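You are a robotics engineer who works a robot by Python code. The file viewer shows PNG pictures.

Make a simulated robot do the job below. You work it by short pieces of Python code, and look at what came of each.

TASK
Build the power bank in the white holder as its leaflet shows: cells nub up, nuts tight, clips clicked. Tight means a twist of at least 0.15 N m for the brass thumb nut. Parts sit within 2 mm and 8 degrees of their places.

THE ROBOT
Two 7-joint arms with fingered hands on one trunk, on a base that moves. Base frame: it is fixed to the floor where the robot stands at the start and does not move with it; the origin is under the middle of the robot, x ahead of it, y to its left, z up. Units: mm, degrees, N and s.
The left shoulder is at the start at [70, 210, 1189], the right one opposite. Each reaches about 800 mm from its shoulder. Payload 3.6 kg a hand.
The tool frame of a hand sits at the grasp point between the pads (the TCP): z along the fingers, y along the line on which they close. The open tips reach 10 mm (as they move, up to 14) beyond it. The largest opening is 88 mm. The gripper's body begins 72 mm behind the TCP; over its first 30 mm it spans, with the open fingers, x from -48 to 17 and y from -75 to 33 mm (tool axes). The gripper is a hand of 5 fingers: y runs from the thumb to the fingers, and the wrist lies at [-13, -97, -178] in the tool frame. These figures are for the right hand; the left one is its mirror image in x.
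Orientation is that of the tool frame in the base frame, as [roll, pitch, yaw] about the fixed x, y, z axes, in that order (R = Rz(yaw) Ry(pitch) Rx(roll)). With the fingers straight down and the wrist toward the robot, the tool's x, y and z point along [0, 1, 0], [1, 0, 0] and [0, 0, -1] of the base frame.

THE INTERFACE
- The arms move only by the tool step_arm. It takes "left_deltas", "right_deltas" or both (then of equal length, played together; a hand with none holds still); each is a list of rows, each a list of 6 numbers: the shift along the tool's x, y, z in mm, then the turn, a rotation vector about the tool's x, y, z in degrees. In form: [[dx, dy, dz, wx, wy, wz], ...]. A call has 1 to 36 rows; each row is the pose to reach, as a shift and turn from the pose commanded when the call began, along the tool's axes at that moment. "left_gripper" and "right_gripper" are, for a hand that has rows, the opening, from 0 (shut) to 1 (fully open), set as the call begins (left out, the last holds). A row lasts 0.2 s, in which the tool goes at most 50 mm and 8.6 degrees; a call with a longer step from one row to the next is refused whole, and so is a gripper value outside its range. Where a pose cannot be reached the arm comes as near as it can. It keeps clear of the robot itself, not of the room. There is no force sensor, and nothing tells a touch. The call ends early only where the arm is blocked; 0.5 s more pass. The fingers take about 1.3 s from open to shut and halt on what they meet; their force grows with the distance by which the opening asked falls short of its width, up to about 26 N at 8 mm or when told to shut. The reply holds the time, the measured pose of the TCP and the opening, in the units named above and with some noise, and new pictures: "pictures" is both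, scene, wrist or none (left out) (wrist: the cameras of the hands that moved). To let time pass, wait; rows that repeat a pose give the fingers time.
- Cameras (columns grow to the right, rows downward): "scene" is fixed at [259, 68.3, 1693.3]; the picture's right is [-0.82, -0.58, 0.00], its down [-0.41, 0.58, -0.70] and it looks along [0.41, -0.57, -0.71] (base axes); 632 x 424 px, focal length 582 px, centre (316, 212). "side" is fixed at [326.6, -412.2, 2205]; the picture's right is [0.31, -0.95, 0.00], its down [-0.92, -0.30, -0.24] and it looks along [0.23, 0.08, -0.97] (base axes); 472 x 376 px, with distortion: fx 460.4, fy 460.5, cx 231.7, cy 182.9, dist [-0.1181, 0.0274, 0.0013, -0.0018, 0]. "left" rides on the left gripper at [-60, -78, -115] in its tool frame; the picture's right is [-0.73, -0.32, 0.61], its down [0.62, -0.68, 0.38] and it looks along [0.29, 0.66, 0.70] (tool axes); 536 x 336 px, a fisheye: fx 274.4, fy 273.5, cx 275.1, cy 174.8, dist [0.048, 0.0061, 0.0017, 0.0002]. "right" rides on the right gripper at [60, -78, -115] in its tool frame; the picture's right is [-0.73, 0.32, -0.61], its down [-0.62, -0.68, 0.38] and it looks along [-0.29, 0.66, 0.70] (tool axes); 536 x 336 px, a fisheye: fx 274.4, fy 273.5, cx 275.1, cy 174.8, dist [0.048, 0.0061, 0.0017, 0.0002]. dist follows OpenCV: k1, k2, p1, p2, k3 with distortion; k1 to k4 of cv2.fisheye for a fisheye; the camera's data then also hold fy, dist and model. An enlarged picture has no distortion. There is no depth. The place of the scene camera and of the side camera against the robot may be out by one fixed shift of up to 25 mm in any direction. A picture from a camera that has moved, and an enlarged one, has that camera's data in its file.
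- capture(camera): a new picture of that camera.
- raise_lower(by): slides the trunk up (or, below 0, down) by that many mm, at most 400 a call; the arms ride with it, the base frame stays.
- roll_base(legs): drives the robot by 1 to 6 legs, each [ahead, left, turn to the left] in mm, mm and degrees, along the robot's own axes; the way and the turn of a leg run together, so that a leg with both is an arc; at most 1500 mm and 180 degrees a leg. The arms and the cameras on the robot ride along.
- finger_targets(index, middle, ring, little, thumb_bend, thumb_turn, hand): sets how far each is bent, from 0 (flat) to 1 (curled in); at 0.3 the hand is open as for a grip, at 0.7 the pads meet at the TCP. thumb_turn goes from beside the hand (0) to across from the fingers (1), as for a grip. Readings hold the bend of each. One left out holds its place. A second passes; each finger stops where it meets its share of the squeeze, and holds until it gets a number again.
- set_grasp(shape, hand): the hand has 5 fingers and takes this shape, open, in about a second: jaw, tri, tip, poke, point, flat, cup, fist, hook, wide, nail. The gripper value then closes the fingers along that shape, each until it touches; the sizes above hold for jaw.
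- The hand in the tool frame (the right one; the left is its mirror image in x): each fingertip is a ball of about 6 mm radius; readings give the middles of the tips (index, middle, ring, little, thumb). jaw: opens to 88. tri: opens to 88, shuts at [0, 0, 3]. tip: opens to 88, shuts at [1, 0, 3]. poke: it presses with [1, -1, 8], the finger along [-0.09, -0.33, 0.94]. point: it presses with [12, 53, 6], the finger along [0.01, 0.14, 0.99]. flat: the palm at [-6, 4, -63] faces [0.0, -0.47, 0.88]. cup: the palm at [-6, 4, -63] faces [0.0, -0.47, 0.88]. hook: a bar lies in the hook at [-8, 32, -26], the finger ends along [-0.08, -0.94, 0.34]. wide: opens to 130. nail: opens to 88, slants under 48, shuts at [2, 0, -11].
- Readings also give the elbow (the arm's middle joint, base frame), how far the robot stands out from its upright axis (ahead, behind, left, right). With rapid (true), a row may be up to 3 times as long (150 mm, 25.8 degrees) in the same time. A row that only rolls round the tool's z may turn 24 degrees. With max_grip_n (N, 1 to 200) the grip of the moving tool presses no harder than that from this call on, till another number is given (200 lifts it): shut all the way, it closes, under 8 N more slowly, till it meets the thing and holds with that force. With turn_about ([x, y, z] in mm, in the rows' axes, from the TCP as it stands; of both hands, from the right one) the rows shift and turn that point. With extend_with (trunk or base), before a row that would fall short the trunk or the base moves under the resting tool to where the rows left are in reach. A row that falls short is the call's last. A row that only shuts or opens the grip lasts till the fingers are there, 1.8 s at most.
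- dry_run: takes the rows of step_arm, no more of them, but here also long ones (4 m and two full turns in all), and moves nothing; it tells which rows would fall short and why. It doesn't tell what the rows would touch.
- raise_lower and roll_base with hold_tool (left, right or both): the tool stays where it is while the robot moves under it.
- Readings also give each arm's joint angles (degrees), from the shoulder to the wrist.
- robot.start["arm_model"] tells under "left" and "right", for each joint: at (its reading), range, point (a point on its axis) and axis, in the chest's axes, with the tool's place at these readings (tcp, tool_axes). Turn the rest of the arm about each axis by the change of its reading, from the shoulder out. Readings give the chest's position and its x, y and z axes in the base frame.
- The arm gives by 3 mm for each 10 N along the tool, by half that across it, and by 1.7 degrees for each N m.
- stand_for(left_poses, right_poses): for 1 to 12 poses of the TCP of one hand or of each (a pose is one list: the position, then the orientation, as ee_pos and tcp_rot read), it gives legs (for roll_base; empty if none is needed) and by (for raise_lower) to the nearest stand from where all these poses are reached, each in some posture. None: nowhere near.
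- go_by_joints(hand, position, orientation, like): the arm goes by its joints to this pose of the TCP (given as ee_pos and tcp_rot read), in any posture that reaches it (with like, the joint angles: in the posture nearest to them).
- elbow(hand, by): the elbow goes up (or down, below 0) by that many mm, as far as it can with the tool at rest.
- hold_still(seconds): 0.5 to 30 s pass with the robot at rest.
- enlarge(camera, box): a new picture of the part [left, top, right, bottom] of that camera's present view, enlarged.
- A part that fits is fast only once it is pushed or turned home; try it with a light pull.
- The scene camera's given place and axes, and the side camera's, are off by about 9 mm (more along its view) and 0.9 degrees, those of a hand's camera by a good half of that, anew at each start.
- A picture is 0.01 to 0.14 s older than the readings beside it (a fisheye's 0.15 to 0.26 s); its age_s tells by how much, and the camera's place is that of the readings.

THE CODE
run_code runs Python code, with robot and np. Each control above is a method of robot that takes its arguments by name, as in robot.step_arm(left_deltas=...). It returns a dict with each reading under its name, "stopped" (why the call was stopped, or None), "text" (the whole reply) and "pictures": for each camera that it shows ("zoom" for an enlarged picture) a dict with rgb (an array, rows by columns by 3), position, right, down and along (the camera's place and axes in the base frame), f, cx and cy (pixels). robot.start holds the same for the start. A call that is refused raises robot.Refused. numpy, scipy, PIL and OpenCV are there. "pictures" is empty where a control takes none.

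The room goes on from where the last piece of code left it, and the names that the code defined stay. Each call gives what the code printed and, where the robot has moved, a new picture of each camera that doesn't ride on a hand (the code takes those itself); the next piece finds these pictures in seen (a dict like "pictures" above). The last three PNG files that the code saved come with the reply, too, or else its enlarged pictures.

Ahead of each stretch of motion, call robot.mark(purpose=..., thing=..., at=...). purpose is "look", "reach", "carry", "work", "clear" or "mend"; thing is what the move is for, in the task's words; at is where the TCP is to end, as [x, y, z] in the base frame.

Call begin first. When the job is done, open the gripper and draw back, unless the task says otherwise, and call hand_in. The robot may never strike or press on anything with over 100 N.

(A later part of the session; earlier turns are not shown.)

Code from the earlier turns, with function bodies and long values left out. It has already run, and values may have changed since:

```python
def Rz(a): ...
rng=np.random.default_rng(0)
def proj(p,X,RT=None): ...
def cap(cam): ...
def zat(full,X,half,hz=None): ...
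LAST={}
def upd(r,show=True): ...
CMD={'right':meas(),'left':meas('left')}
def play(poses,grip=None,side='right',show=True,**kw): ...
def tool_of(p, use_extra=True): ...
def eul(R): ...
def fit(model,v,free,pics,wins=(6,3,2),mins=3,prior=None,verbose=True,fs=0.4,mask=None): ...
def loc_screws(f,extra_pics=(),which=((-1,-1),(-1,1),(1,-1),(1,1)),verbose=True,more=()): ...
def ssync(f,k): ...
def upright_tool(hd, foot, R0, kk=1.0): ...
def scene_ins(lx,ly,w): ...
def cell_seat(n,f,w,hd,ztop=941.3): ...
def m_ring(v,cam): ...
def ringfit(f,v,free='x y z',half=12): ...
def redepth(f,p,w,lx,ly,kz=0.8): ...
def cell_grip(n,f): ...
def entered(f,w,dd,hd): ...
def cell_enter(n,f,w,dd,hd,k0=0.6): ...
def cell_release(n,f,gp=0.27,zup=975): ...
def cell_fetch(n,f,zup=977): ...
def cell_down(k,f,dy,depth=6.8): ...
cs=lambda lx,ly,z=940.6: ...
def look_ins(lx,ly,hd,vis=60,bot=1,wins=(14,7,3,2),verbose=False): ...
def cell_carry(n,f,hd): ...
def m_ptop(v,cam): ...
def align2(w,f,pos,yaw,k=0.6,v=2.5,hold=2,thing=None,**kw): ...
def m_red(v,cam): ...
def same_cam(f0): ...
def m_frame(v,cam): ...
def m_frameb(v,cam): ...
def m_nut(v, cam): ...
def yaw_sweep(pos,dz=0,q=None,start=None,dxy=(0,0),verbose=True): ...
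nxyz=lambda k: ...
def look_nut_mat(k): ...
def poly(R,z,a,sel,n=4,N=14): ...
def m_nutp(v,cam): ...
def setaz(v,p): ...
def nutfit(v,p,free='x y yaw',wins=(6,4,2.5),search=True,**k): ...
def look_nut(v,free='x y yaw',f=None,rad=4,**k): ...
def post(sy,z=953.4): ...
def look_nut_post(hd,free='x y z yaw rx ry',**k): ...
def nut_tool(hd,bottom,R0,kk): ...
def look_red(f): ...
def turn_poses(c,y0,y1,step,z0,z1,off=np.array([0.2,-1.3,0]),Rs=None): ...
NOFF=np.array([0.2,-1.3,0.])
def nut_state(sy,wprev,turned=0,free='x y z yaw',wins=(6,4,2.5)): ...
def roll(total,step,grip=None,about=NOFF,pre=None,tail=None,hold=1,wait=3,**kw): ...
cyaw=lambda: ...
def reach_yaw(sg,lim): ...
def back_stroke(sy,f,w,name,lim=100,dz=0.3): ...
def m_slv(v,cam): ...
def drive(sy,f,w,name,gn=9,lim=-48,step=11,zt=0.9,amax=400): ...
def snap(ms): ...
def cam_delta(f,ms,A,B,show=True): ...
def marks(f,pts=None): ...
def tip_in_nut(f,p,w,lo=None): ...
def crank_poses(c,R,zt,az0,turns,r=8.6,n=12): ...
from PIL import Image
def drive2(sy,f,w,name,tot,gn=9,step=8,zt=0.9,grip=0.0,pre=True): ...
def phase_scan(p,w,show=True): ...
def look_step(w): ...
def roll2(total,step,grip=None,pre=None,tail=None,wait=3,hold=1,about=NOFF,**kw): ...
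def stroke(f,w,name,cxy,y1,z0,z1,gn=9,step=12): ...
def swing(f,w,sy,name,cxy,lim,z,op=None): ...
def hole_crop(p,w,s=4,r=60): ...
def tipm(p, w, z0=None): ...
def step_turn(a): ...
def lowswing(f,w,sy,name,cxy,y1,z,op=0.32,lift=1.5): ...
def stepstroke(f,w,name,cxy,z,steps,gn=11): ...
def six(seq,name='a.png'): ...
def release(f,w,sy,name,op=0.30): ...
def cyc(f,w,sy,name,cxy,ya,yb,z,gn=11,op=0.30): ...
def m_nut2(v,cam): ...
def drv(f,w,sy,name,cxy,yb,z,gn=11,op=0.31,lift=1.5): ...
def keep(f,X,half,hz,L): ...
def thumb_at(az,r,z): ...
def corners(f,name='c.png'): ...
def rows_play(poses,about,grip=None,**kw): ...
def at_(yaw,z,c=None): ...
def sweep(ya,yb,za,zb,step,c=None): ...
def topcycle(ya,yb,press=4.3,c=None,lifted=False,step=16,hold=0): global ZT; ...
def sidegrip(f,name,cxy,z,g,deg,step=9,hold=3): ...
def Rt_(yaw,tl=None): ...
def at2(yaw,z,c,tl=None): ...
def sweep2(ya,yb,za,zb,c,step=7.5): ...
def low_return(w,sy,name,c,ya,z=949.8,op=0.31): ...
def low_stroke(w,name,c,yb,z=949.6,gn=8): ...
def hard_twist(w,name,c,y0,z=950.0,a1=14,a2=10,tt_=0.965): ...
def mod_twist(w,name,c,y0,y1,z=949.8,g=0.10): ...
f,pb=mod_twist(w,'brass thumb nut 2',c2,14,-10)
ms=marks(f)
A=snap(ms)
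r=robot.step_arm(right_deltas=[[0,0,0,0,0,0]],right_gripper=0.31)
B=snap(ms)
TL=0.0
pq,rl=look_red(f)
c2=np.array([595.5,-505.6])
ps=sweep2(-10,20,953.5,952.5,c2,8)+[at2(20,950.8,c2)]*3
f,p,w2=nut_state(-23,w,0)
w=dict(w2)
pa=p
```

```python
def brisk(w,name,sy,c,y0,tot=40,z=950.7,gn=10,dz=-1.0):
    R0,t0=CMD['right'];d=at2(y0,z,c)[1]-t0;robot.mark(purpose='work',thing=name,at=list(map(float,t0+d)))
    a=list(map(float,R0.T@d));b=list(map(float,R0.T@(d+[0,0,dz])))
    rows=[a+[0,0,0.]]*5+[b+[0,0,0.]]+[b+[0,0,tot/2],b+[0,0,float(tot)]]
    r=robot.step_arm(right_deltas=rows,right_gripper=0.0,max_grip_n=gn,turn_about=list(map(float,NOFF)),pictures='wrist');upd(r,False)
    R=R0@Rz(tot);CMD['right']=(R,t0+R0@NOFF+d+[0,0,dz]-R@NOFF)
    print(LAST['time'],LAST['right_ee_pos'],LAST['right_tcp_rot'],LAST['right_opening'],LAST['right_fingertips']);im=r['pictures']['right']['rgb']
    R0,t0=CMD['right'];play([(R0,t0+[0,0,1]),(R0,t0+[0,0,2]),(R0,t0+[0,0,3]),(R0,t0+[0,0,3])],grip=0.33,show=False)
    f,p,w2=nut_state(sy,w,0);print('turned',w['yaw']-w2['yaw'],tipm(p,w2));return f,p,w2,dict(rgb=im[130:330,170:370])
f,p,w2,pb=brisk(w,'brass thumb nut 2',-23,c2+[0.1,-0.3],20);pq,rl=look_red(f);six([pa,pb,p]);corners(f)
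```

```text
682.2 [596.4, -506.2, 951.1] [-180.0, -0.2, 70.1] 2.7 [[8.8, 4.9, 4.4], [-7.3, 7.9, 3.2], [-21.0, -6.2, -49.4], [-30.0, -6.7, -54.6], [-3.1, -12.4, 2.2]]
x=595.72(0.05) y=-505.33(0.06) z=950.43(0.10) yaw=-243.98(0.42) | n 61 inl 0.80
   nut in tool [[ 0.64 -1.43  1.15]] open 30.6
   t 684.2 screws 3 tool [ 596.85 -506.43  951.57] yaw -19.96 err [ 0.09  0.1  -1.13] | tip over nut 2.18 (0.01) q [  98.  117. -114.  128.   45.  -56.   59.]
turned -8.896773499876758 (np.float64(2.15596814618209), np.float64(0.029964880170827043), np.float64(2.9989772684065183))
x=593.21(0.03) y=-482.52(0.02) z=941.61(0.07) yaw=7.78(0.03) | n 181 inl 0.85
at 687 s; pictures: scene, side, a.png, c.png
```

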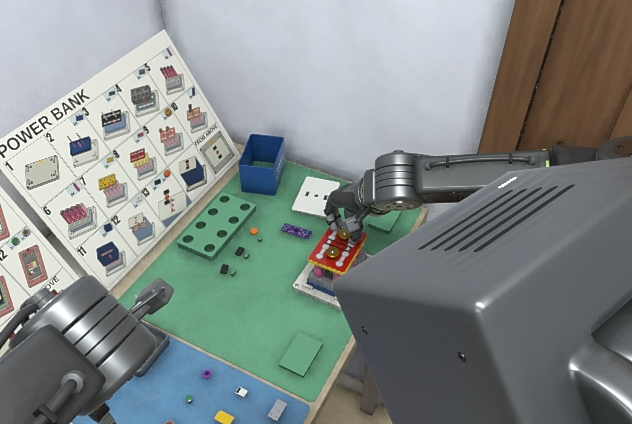

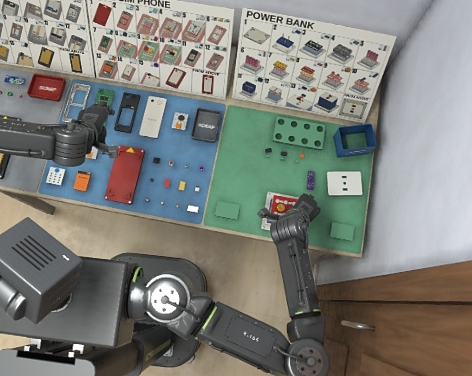

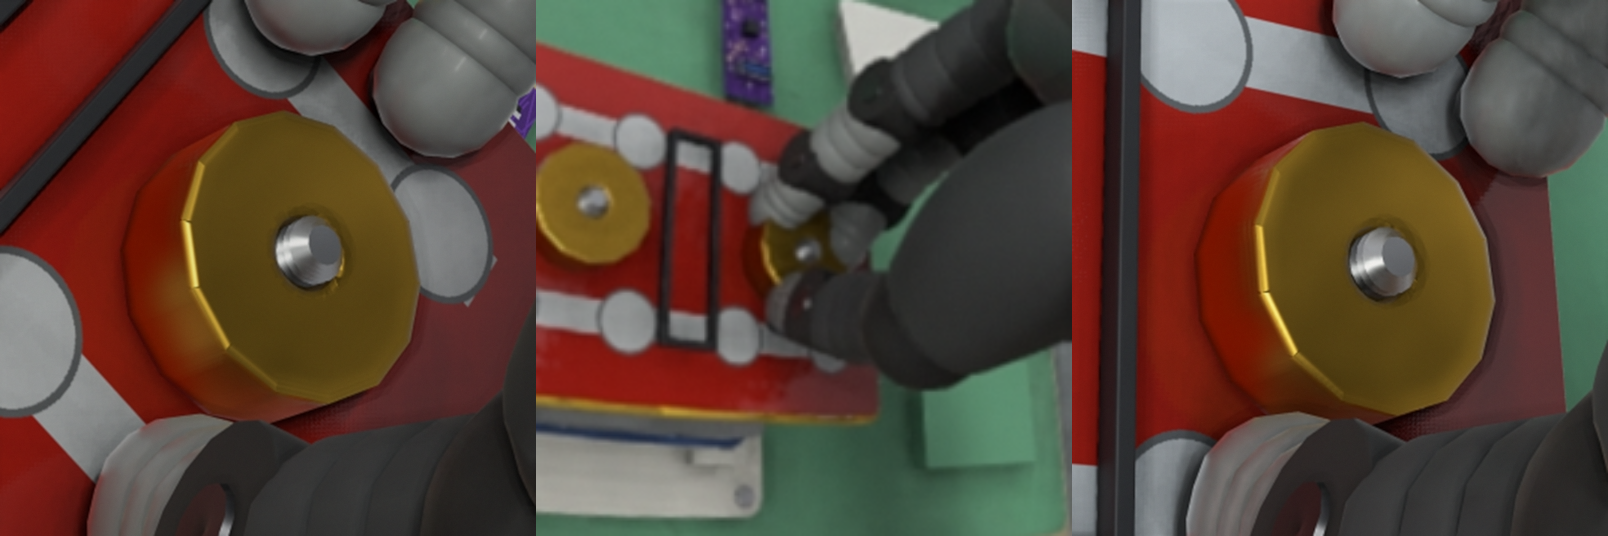

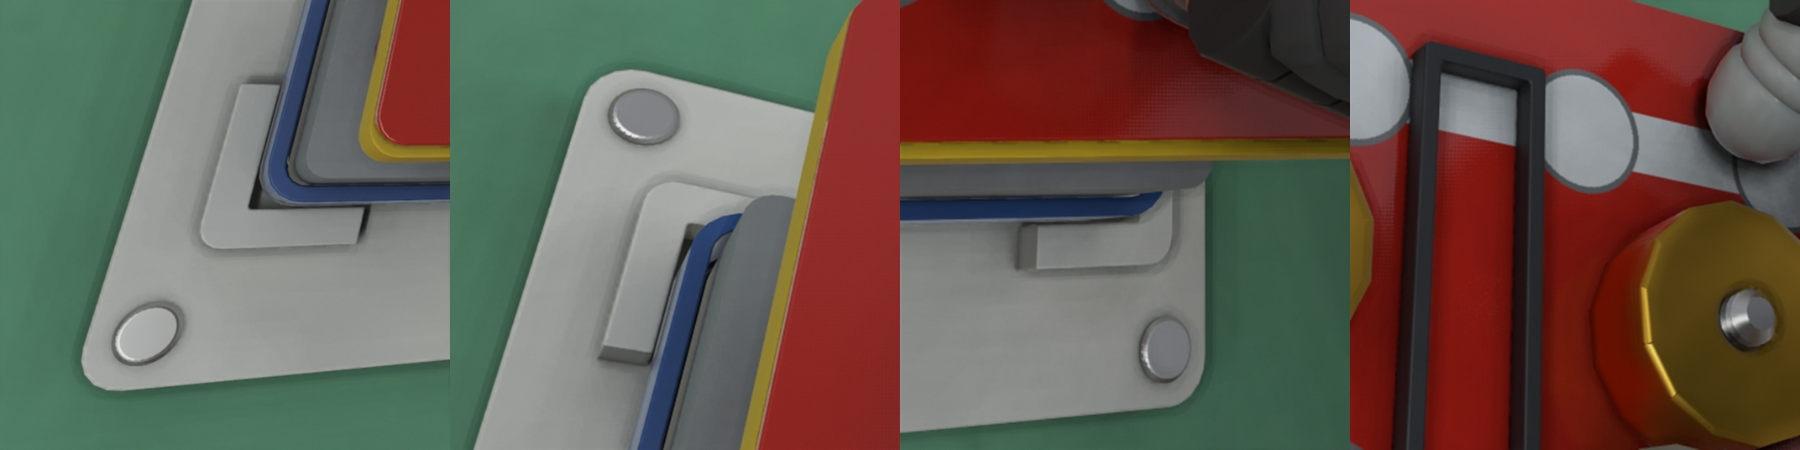

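```python
w=dict(w2,yaw=w2['yaw']-360/14)
def swing_low(w,name,sy,c,ya,z=950.8,op=0.33,exp=0):
    y=cyaw();R0,t0=CMD['right'];robot.mark(purpose='work',thing=name,at=list(map(float,at2(ya,z,c)[1])))
    n=3;ps=[at2(y,z+2.5,c)]*2+[at2(y+(ya-y)*a,z+2.8,c) for a in(0.2,0.6,0.9)]+[at2(ya,z+1.2,c)]+[at2(ya,z,c)]*2
    rows_play(ps,NOFF,grip=op);f,p,w2=nut_state(sy,w,exp);print('  turned %.1f'%(w['yaw']-w2['yaw']),'tip %.2f'%tipm(p,w2)[0]);return f,p,w2
def brisk2(name,c,tot=46,z=950.7,gn=10,dz=-1.0):
    y0=cyaw();R0,t0=CMD['right'];d=at2(y0,z,c)[1]-t0;robot.mark(purpose='work',thing=name,at=list(map(float,t0+d)))
    a=list(map(float,R0.T@d));b=list(map(float,R0.T@(d+[0,0,dz])))
    rows=[a+[0,0,0.]]*5+[b+[0,0,0.]]+[b+[0,0,tot/2],b+[0,0,float(tot)]]
    r=robot.step_arm(right_deltas=rows,right_gripper=0.0,max_grip_n=gn,turn_about=list(map(float,NOFF)),pictures='wrist');upd(r,False)
    R=R0@Rz(tot);CMD['right']=(R,t0+R0@NOFF+d+[0,0,dz]-R@NOFF)
    print(LAST['time'],'off',(np.array(LAST['right_ee_pos'])-CMD['right'][1]).round(1),LAST['right_tcp_rot'],LAST['right_opening'],LAST['right_fingertips'][:2],LAST['right_fingertips'][4]);return dict(rgb=r['pictures']['right']['rgb'][130:330,170:370])
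c2=np.array([595.5,-505.7])
f,p,w=swing_low(w,'brass thumb nut 2',-23,c2,22);pa=p
pb=brisk2('brass thumb nut 2',c2)
f,p,w=swing_low(w,'brass thumb nut 2',-23,c2,22,exp=10);pq,rl=look_red(f);six([pa,pb,p])
Image.fromarray(np.hstack([hole_crop(pa,w)[0],hole_crop(p,w)[0]])).save('b.png')
```

```text
x=596.00(0.07) y=-505.35(0.02) z=950.15(0.09) yaw=-269.81(0.38) | n 63 inl 0.83
   nut in tool [[-0.01 -1.35  1.11]] open 30.6
   t 688.9 screws 2 tool [ 597.25 -504.83  951.26] yaw 22.11 err [0.47 0.57 0.46] | tip over nut 2.13 (0.07) q [  89.  116. -107.  116.   92.  -37.  -15.]
  turned 0.1 tip 2.10
692.5 off [-3.2 -1.1  4.4] [179.7, 0.1, 65.7] 2.6 [[8.7, 8.2, 3.6], [-8.3, 3.2, 0.8]] [-5.0, -3.6, 0.6]
x=596.09(0.07) y=-505.44(0.02) z=950.14(0.09) yaw=-274.43(0.38) | n 64 inl 0.83
   nut in tool [[-0.14 -1.44  1.27]] open 29.2
   t 694.7 screws 2 tool [ 597.38 -504.78  951.41] yaw 21.82 err [0.6  0.62 0.61] | tip over nut 2.12 (0.09) q [  89.  116. -107.  116.   92.  -37.  -15.]
  turned 4.6 tip 2.22
x=593.30(0.05) y=-482.59(0.02) z=941.74(0.06) yaw=7.42(0.04) | n 184 inl 0.80
at 696 s; pictures: scene, side, a.png, b.png
```

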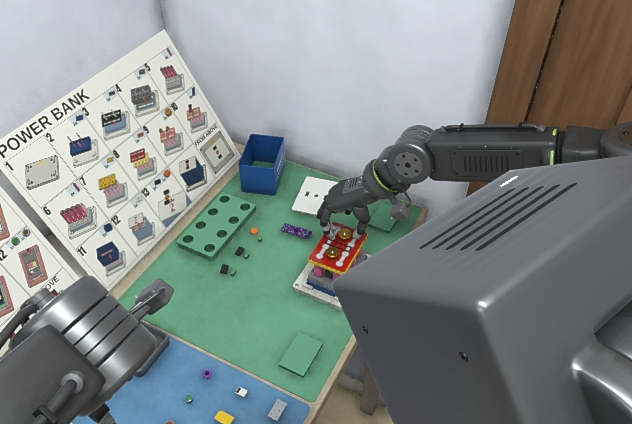

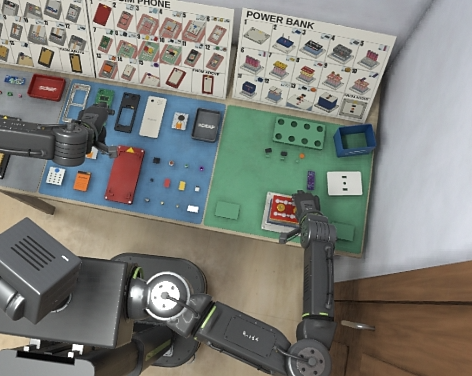

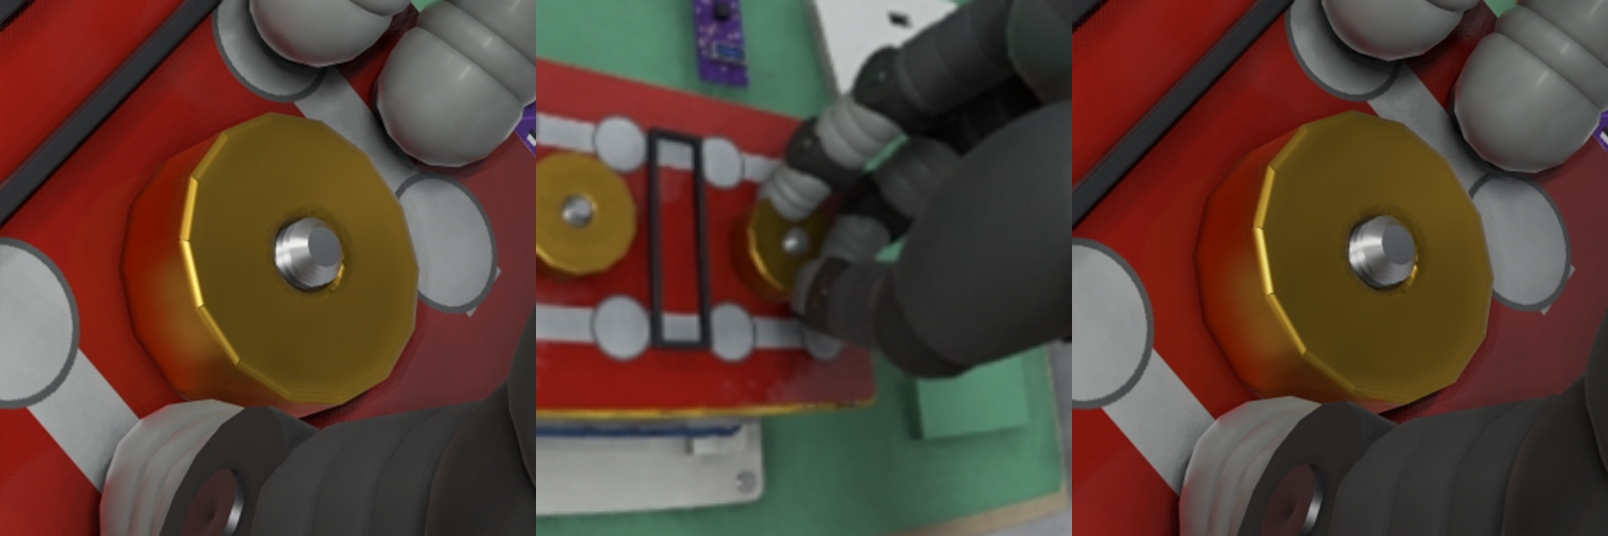

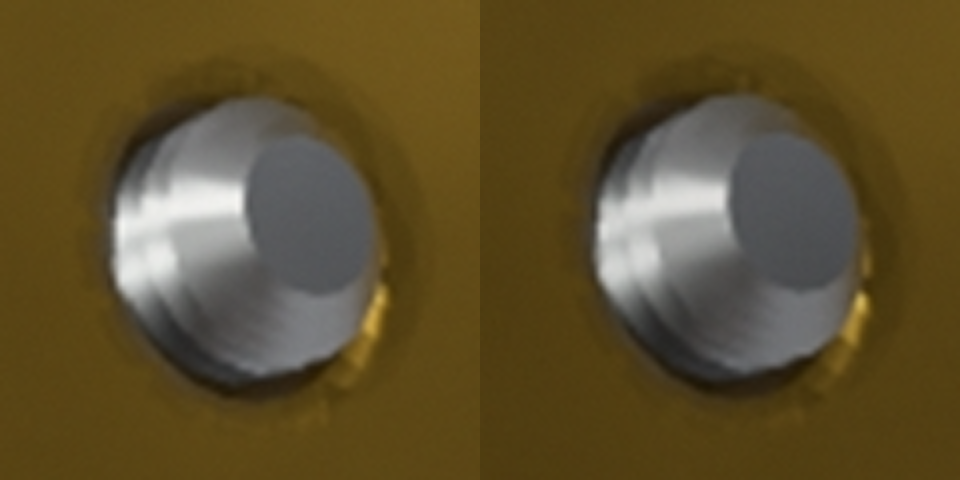

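```python
pa=p;c2=np.array([595.3,-505.9])
pb=brisk2('brass thumb nut 2',c2,tot=40,z=950.4,dz=-1.3)
R0,t0=CMD['right'];robot.mark(purpose='clear',thing='brass thumb nut 2',at=list(map(float,t0+[0,0,16])))
play([(R0,t0+[0,0,z]) for z in(1.5,3,8,14,16)],grip=0.33,show=False)
f,p,w2=nut_state(-23,w,4);print('turned',w['yaw']-w2['yaw'],tipm(p,w2));pq,rl=look_red(f);six([pa,pb,p]);corners(f)
```

```text
698.7 off [-1.3  2.7  2.7] [-179.8, 0.0, 72.1] 2.0 [[7.4, 1.8, 2.5], [-6.2, 10.0, 4.1]] [-7.2, -9.3, 1.9]
x=595.63(0.05) y=-505.18(0.06) z=950.65(0.11) yaw=-269.84(0.42) | n 62 inl 0.84
   nut in tool [[ 1.65 -1.74 10.33]] open 28.2
   t 700.1 screws 3 tool [ 596.74 -507.29  960.98] yaw -18.25 err [ 0.27 -0.8  -4.12] | tip over nut 2.06 (0.09) q [  96.  117. -111.  129.   47.  -54.   56.]
turned -4.588445221293057 (np.float64(2.0582892614097545), np.float64(0.07847677425774648), np.float64(2.9729218633582217))
x=593.28(0.03) y=-482.51(0.02) z=941.51(0.06) yaw=8.01(0.03) | n 205 inl 0.87
at 700 s; pictures: scene, side, a.png, c.png
```

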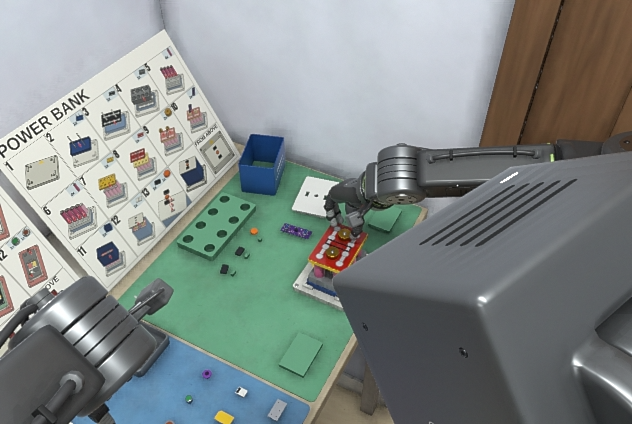

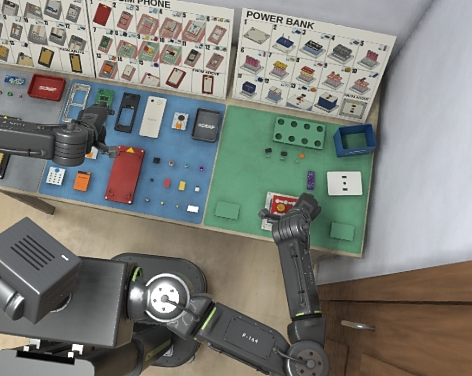

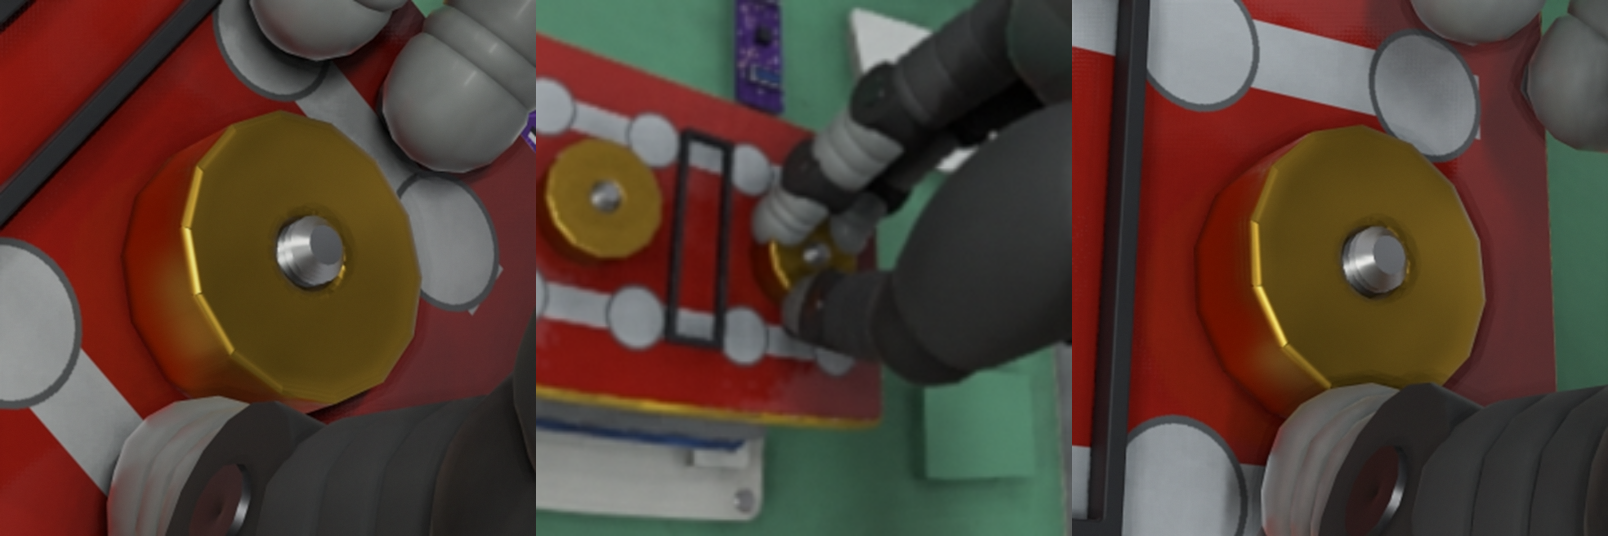

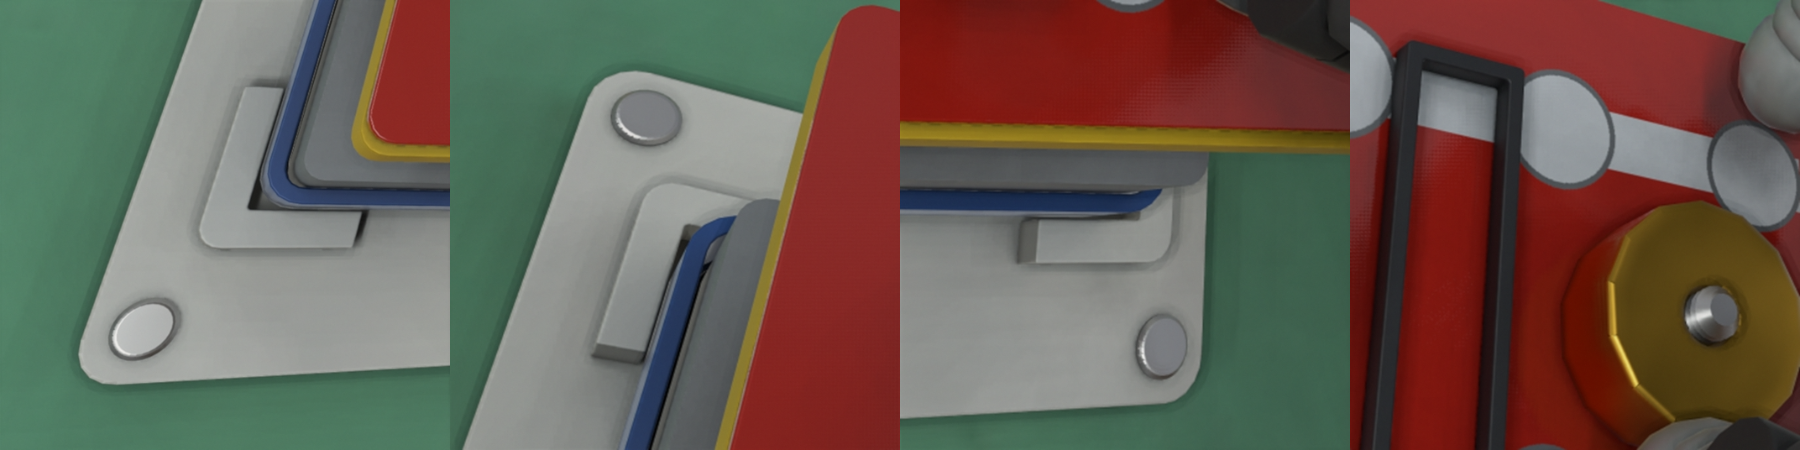

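```python
from scipy.ndimage import map_coordinates as mc, gaussian_filter as gf
def topview(p,w,n=300,R=12.0):
    g=np.linspace(-R,R,n);X,Y=np.meshgrid(g,-g);P=np.c_[w['x']+X.ravel(),w['y']+Y.ravel(),np.full(n*n,w['z'])];uv=proj(p,P)
    im=p['rgb'].astype(np.float32);return np.stack([mc(im[...,c],[uv[:,1],uv[:,0]],order=1).reshape(n,n) for c in range(3)],-1)
def hp(im,s1=1.5,s2=14):
    g=np.log(im[...,0]+im[...,1]+1);return gf(g,s1)-gf(g,s2)
ps_=[p]
for i in range(7):
    q=zat(f,np.array([w['x'],w['y'],w['z']-3]),17,5);q['extra']=f['extra'];ps_.append(q)
print([np.abs(q['rgb'].astype(int)-ps_[1]['rgb']).mean().round(2) for q in ps_[1:] ])
Tn=np.mean([topview(q,w2) for q in ps_[1:]],0);Ta=topview(pa,w)
sh=lambda h:np.repeat(np.clip(128+h*5000,0,255).astype(np.uint8)[...,None],3,-1)
Image.fromarray(np.vstack([np.hstack([Ta.astype(np.uint8),Tn.astype(np.uint8)]),np.hstack([sh(hp(Ta)),sh(hp(Tn))])])).resize((1200,1200)).save('a.png')
```

```text
[np.float64(0.0), np.float64(5.0), np.float64(2.8), np.float64(3.53), np.float64(2.16), np.float64(1.21), np.float64(4.46)]
at 700 s; pictures: a.png
```

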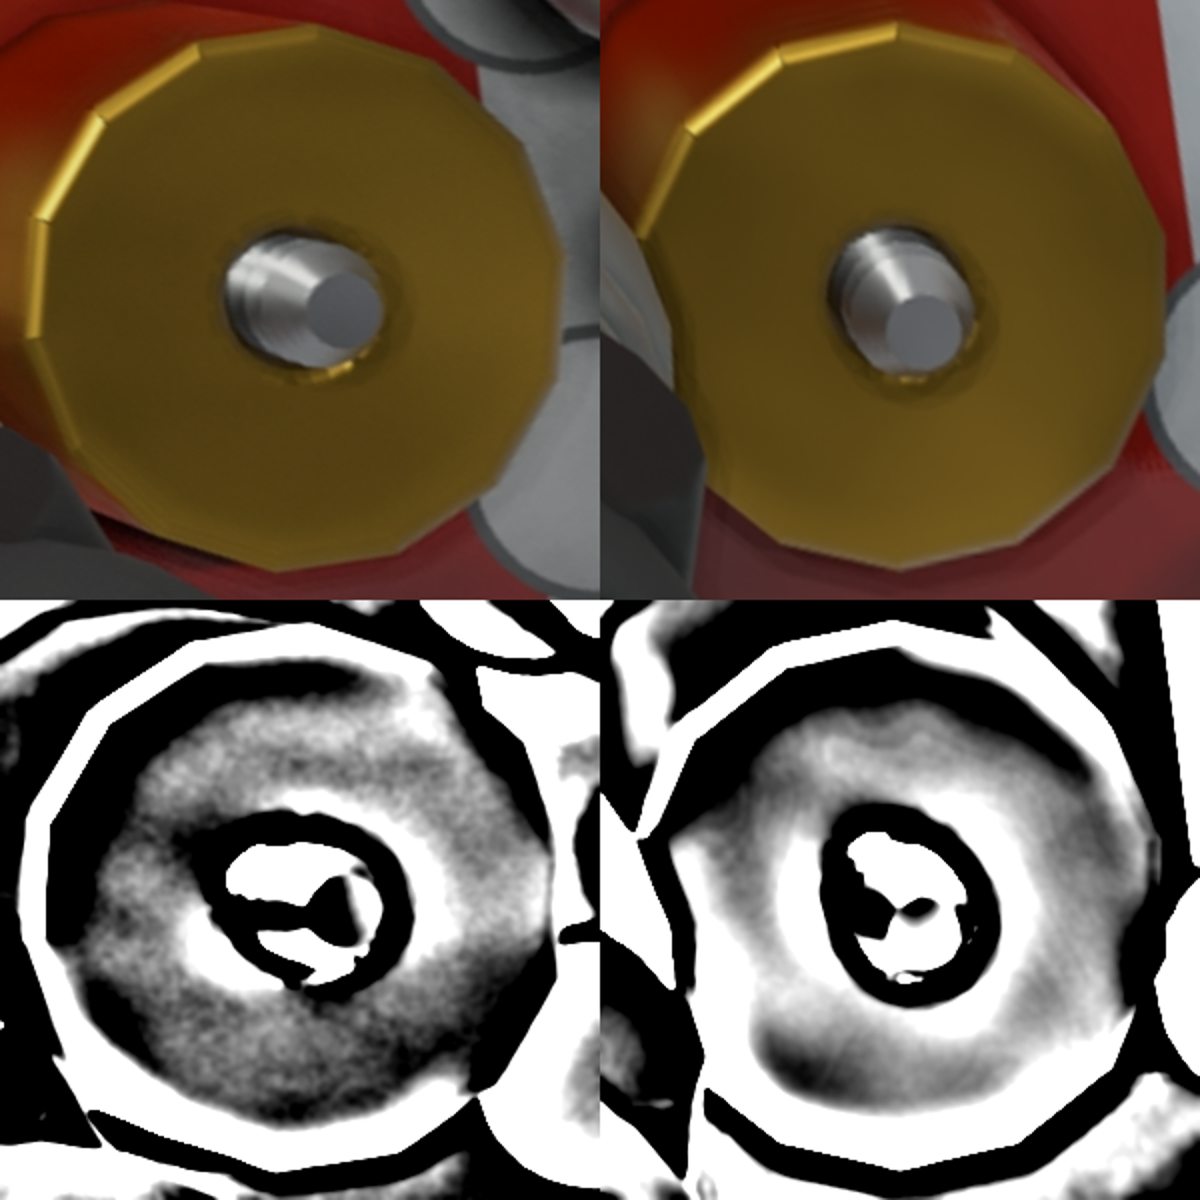

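```python
def tip_precise(p,w,verbose=False):
    # nut outline (far top edges + near bottom edges) and tip flat, same picture; height of tip over nut top along the view
    v=setaz(w,p);v=fit(m_nutp,dict(v,hole=0),'x y yaw',[p],wins=(3,2,2),verbose=False)
    return tip_in_nut(None,p,v,1.9)[0],v['yaw']
def tip_avg(f,w,n=6):
    o=[]
    for i in range(n):
        q=zat(f,np.array([w['x'],w['y'],w['z']-3])+np.r_[rng.uniform(-.6,.6,2),0],17,5);q['extra']=f['extra'];o.append(tip_precise(q,w)[0])
    return np.mean(o),np.std(o)
wa=dict(w);print('before',tip_precise(pa,wa),'now, other view',tip_avg(f,w2))
w=dict(w2);c2=np.array([595.4,-505.8])
robot.mark(purpose='work',thing='brass thumb nut 2',at=list(map(float,at2(22,951,c2)[1])))
ps=[at2(-10,963,c2),at2(4,961,c2),at2(16,957,c2),at2(22,953,c2),at2(22,951.0,c2),at2(22,950.8,c2),at2(22,950.8,c2)];rows_play(ps,NOFF)
f,p,w2=nut_state(-23,w,0);w=dict(w2,z=wa['z'],x=wa['x'],y=wa['y']);print('now',tip_precise(p,w),tip_avg(f,w))
Image.fromarray(np.hstack([hole_crop(pa,wa)[0],hole_crop(p,w)[0]])).save('b.png');six([pa,p,p])
```

```text
before (np.float64(2.118990218181011), -274.4695109228479) now, other view (np.float64(2.0570390898808455), np.float64(0.008237025350298603))
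Traceback (most recent call last):
  File "code257", line 13, in <module>
    ps=[at2(-10,963,c2),at2(4,961,c2),at2(16,957,c2),at2(22,953,c2),at2(22,951.0,c2),at2(22,950.8,c2),at2(22,950.8,c2)];rows_play(ps,NOFF)
                                                                                                                        ~~~~~~~~~^^^^^^^^^
  File "code225", line 8, in rows_play
    r=robot.step_arm(**args,**kw);upd(r,False);CMD['right']=poses[-1]
Refused: row 2 steps farther than a row can; nothing moved
at 700 s; pictures: scene, side, 2834_zoom.png, 2835_zoom.png, 2836_zoom.png
```

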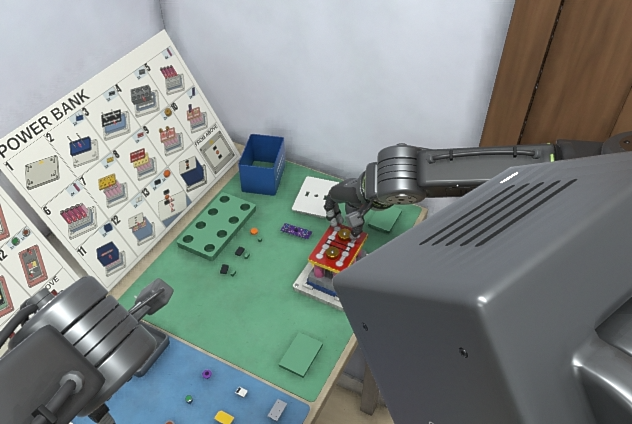

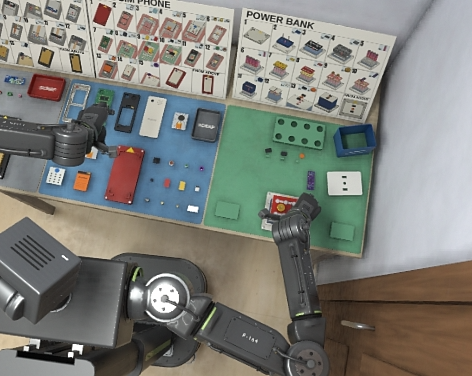

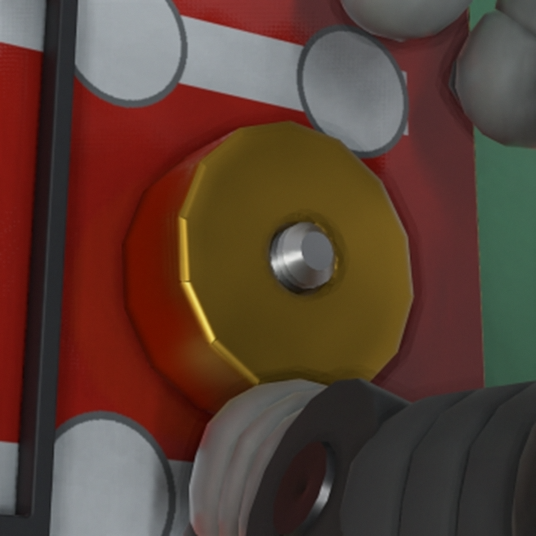

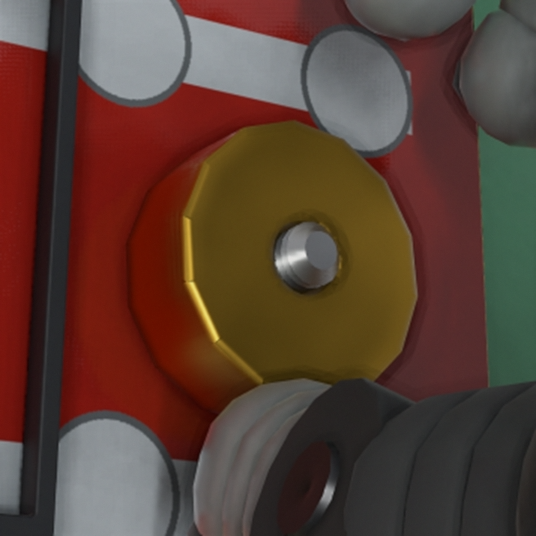

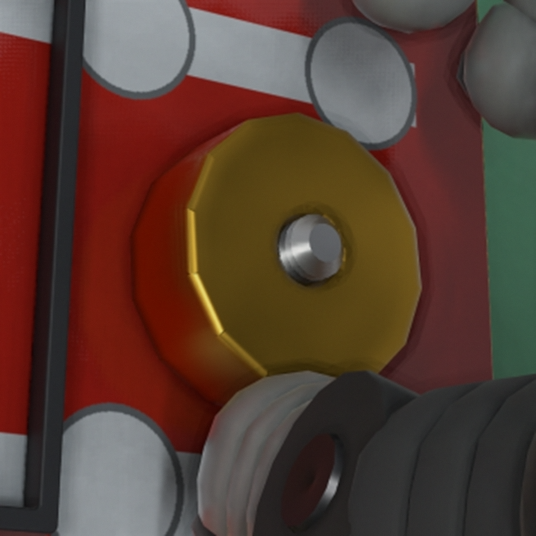

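```python
import inspect, time
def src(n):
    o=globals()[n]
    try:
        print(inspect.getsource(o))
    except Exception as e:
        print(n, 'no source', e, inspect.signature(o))
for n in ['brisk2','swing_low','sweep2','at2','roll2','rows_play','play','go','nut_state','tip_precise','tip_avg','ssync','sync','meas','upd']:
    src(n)
print(CMD['right'], cyaw(), c2, TL)
```

```text
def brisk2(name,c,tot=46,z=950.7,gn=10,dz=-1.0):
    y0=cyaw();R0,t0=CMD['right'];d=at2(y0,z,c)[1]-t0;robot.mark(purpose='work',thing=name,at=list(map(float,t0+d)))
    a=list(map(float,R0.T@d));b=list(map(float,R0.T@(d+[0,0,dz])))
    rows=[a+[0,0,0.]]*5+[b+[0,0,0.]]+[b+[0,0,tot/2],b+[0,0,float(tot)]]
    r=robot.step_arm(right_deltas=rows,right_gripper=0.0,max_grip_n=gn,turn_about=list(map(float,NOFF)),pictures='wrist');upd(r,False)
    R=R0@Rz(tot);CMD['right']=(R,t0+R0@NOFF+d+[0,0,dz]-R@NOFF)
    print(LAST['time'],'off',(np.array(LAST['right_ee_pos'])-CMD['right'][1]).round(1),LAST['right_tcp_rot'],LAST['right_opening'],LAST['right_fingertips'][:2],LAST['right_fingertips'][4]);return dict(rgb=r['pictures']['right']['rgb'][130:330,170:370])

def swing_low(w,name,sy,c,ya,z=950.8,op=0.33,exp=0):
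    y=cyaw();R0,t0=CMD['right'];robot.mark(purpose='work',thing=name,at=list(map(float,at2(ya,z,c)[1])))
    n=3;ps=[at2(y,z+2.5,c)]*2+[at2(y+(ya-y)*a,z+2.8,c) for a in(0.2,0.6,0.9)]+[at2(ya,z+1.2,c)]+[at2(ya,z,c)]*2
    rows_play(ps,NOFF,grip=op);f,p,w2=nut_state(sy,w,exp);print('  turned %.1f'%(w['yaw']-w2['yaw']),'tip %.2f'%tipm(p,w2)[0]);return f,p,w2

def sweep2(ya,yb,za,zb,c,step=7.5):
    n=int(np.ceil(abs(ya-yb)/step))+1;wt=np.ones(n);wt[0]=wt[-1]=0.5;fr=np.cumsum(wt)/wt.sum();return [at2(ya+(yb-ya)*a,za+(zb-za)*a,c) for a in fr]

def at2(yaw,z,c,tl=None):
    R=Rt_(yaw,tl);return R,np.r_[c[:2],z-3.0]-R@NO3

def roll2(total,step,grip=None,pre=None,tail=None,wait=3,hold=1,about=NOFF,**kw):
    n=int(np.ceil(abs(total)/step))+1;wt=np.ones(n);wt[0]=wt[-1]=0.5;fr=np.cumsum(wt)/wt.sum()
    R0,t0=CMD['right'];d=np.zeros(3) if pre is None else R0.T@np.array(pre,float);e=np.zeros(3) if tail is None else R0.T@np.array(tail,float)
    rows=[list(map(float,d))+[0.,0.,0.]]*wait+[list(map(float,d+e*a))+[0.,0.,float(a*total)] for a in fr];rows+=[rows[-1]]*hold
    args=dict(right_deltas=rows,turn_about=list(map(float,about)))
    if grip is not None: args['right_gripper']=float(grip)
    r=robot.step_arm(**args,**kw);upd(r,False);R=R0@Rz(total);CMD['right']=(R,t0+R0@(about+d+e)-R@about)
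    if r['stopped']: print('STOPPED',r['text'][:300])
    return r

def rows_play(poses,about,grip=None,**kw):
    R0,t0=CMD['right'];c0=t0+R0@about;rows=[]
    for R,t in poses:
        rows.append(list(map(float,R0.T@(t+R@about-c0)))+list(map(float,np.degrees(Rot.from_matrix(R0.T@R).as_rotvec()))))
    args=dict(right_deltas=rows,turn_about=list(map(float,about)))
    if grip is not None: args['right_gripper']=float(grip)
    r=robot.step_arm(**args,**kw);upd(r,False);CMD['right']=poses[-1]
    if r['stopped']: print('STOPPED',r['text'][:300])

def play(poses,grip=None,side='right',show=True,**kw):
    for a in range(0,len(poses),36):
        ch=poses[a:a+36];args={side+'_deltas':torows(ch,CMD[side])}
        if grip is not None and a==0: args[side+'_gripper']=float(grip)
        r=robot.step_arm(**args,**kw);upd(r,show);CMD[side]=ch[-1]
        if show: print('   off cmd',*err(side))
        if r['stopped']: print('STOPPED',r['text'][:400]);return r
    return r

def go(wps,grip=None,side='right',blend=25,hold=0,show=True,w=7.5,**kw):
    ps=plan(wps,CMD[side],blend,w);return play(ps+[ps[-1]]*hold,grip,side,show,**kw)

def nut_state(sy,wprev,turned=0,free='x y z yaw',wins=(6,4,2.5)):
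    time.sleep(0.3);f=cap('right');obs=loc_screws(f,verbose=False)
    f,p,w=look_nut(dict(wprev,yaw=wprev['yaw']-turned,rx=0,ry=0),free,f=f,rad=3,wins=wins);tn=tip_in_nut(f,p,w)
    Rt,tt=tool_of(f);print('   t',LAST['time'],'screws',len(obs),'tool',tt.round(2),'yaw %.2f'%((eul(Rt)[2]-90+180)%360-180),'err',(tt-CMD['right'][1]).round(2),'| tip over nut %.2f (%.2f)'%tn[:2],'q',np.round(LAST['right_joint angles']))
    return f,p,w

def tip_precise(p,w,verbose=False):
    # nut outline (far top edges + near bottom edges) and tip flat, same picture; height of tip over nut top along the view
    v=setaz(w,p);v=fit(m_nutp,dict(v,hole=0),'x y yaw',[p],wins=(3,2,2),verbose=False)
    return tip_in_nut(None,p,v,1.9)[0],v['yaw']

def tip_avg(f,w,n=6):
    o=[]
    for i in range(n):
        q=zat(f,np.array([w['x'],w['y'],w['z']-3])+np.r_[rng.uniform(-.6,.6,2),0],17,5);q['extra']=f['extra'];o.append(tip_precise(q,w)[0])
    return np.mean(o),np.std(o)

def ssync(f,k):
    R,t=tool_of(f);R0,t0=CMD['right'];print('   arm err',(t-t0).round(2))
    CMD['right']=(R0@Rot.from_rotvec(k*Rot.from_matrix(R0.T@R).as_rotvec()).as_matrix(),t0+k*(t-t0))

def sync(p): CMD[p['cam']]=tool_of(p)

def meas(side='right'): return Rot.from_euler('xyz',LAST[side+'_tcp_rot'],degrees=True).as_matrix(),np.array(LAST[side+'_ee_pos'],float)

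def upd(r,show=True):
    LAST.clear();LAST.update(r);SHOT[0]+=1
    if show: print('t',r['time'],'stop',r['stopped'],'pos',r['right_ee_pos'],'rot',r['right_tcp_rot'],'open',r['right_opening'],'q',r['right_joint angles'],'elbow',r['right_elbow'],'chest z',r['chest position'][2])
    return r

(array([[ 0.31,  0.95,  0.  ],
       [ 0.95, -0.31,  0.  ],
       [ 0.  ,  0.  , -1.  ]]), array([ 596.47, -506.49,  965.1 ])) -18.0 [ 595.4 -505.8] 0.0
at 700 s; pictures: none, as the robot has not moved
```

```python
print(w, w2)
robot.mark(purpose='work',thing='brass thumb nut 2',at=list(map(float,at2(22,950.8,c2)[1])))
ps=sweep2(-18,22,965.1,953.0,c2)+[at2(22,950.8,c2)]*3
play(ps,grip=0.33)
f,p,w3=nut_state(-23,w2,0)
print(w3, 'tip',tip_precise(p,w3), tip_avg(f,w3))
six([pa,p])
```

```text
{'x': 595.63096408589, 'y': -505.1792883372816, 'z': 950.6493151190657, 'rh': 2.8959134410207015, 'rt': 10.75, 'rb': 10.7, 'h': 8.47816222598389, 'R': 11.137913258051924, 'yaw': -269.84056021562634, 'az': 32.328801079760915, 'rx': 0, 'ry': 0, 'exp': 0} {'x': 595.63096408589, 'y': -505.1792883372816, 'z': 950.6493151190657, 'rh': 2.8959134410207015, 'rt': 10.75, 'rb': 10.7, 'h': 8.47816222598389, 'R': 11.137913258051924, 'yaw': -269.84056021562634, 'az': 32.328801079760915, 'rx': 0, 'ry': 0, 'exp': 0}
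t 702.3 stop None pos [595.9, -505.3, 951.6] rot [180.0, 0.1, 111.9] open 29.2 q [86.5, 116.0, -105.7, 115.8, 92.4, -36.0, -15.0] elbow [235.2, -584.3, 1223.0] chest z 1223.6
   off cmd [-0.78  0.2   0.8 ] [-0.09 -0.04 -0.1 ]
x=596.00(0.10) y=-505.32(0.03) z=950.11(0.13) yaw=-273.52(0.48) | n 62 inl 0.60
   nut in tool [[-0.12 -0.48  1.27]] open 29.2
   t 702.3 screws 2 tool [ 596.4  -505.03  951.38] yaw 21.80 err [-0.28  0.47  0.58] | tip over nut 1.99 (0.07) q [  86.  116. -106.  116.   92.  -36.  -15.]
{'x': 596.0006277033517, 'y': -505.31884343407705, 'z': 950.1104797967344, 'rh': 2.8959134410207015, 'rt': 10.75, 'rb': 10.7, 'h': 8.47816222598389, 'R': 11.137913258051924, 'yaw': -273.5234119387914, 'az': 84.17939898865377, 'rx': 0, 'ry': 0, 'exp': 0} tip (np.float64(2.138570595959436), -268.927234268618) (np.float64(2.1487499296888095), np.float64(0.09395174819942306))
at 705 s; pictures: scene, side, a.png
```

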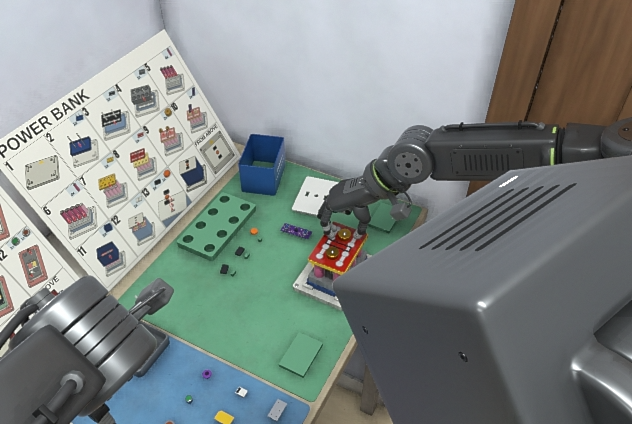

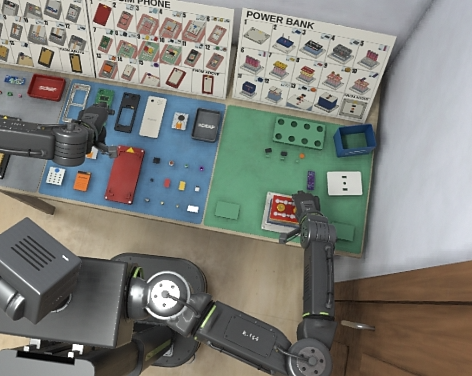

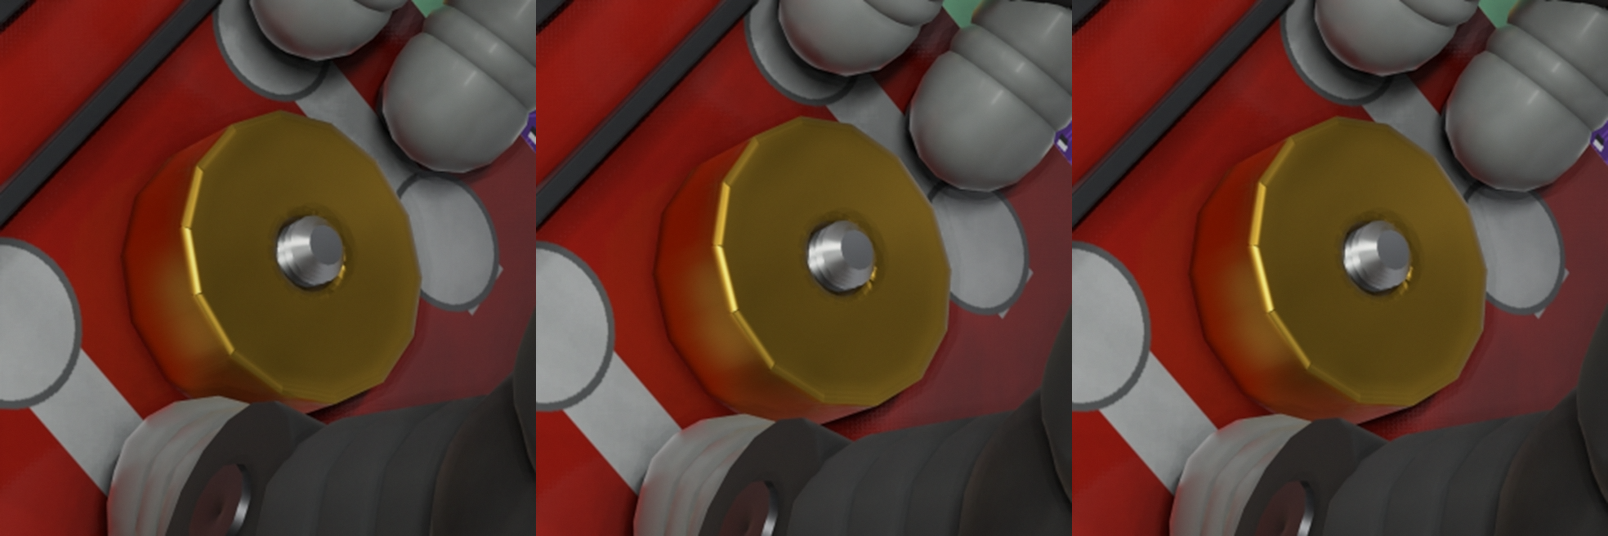

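```python
w=dict(w3,yaw=-269.2,x=595.8,y=-505.3,z=950.4)
ssync(f,0.5)
pic=brisk2('brass thumb nut 2',c2,tot=42,z=950.5,gn=11,dz=-1)
f,p,w2=swing_low(w,'brass thumb nut 2',-23,c2,22,exp=8)
print(tip_precise(p,w2),tip_avg(f,w2))
six([pic,p])
```

```text
arm err [-0.28  0.47  0.58]
707.8 off [0.3 4.7 2.3] [179.5, -0.1, 70.7] 3.4 [[8.0, 3.5, 2.8], [-8.3, 9.8, 3.7]] [-7.0, -9.9, 2.0]
x=596.22(0.07) y=-505.20(0.02) z=949.91(0.09) yaw=-268.59(0.39) | n 62 inl 0.82
   nut in tool [[ 0.47 -0.42  1.45]] open 29.7
   t 710.0 screws 2 tool [ 596.79 -505.48  951.37] yaw 21.89 err [0.11 0.02 0.57] | tip over nut 2.25 (0.02) q [  86.  116. -106.  115.   93.  -35.  -16.]
  turned -0.6 tip 2.23
(np.float64(2.1384070366324295), -268.6587403973304) (np.float64(2.119542015522351), np.float64(0.011512541477425179))
at 713 s; pictures: scene, side, a.png
```

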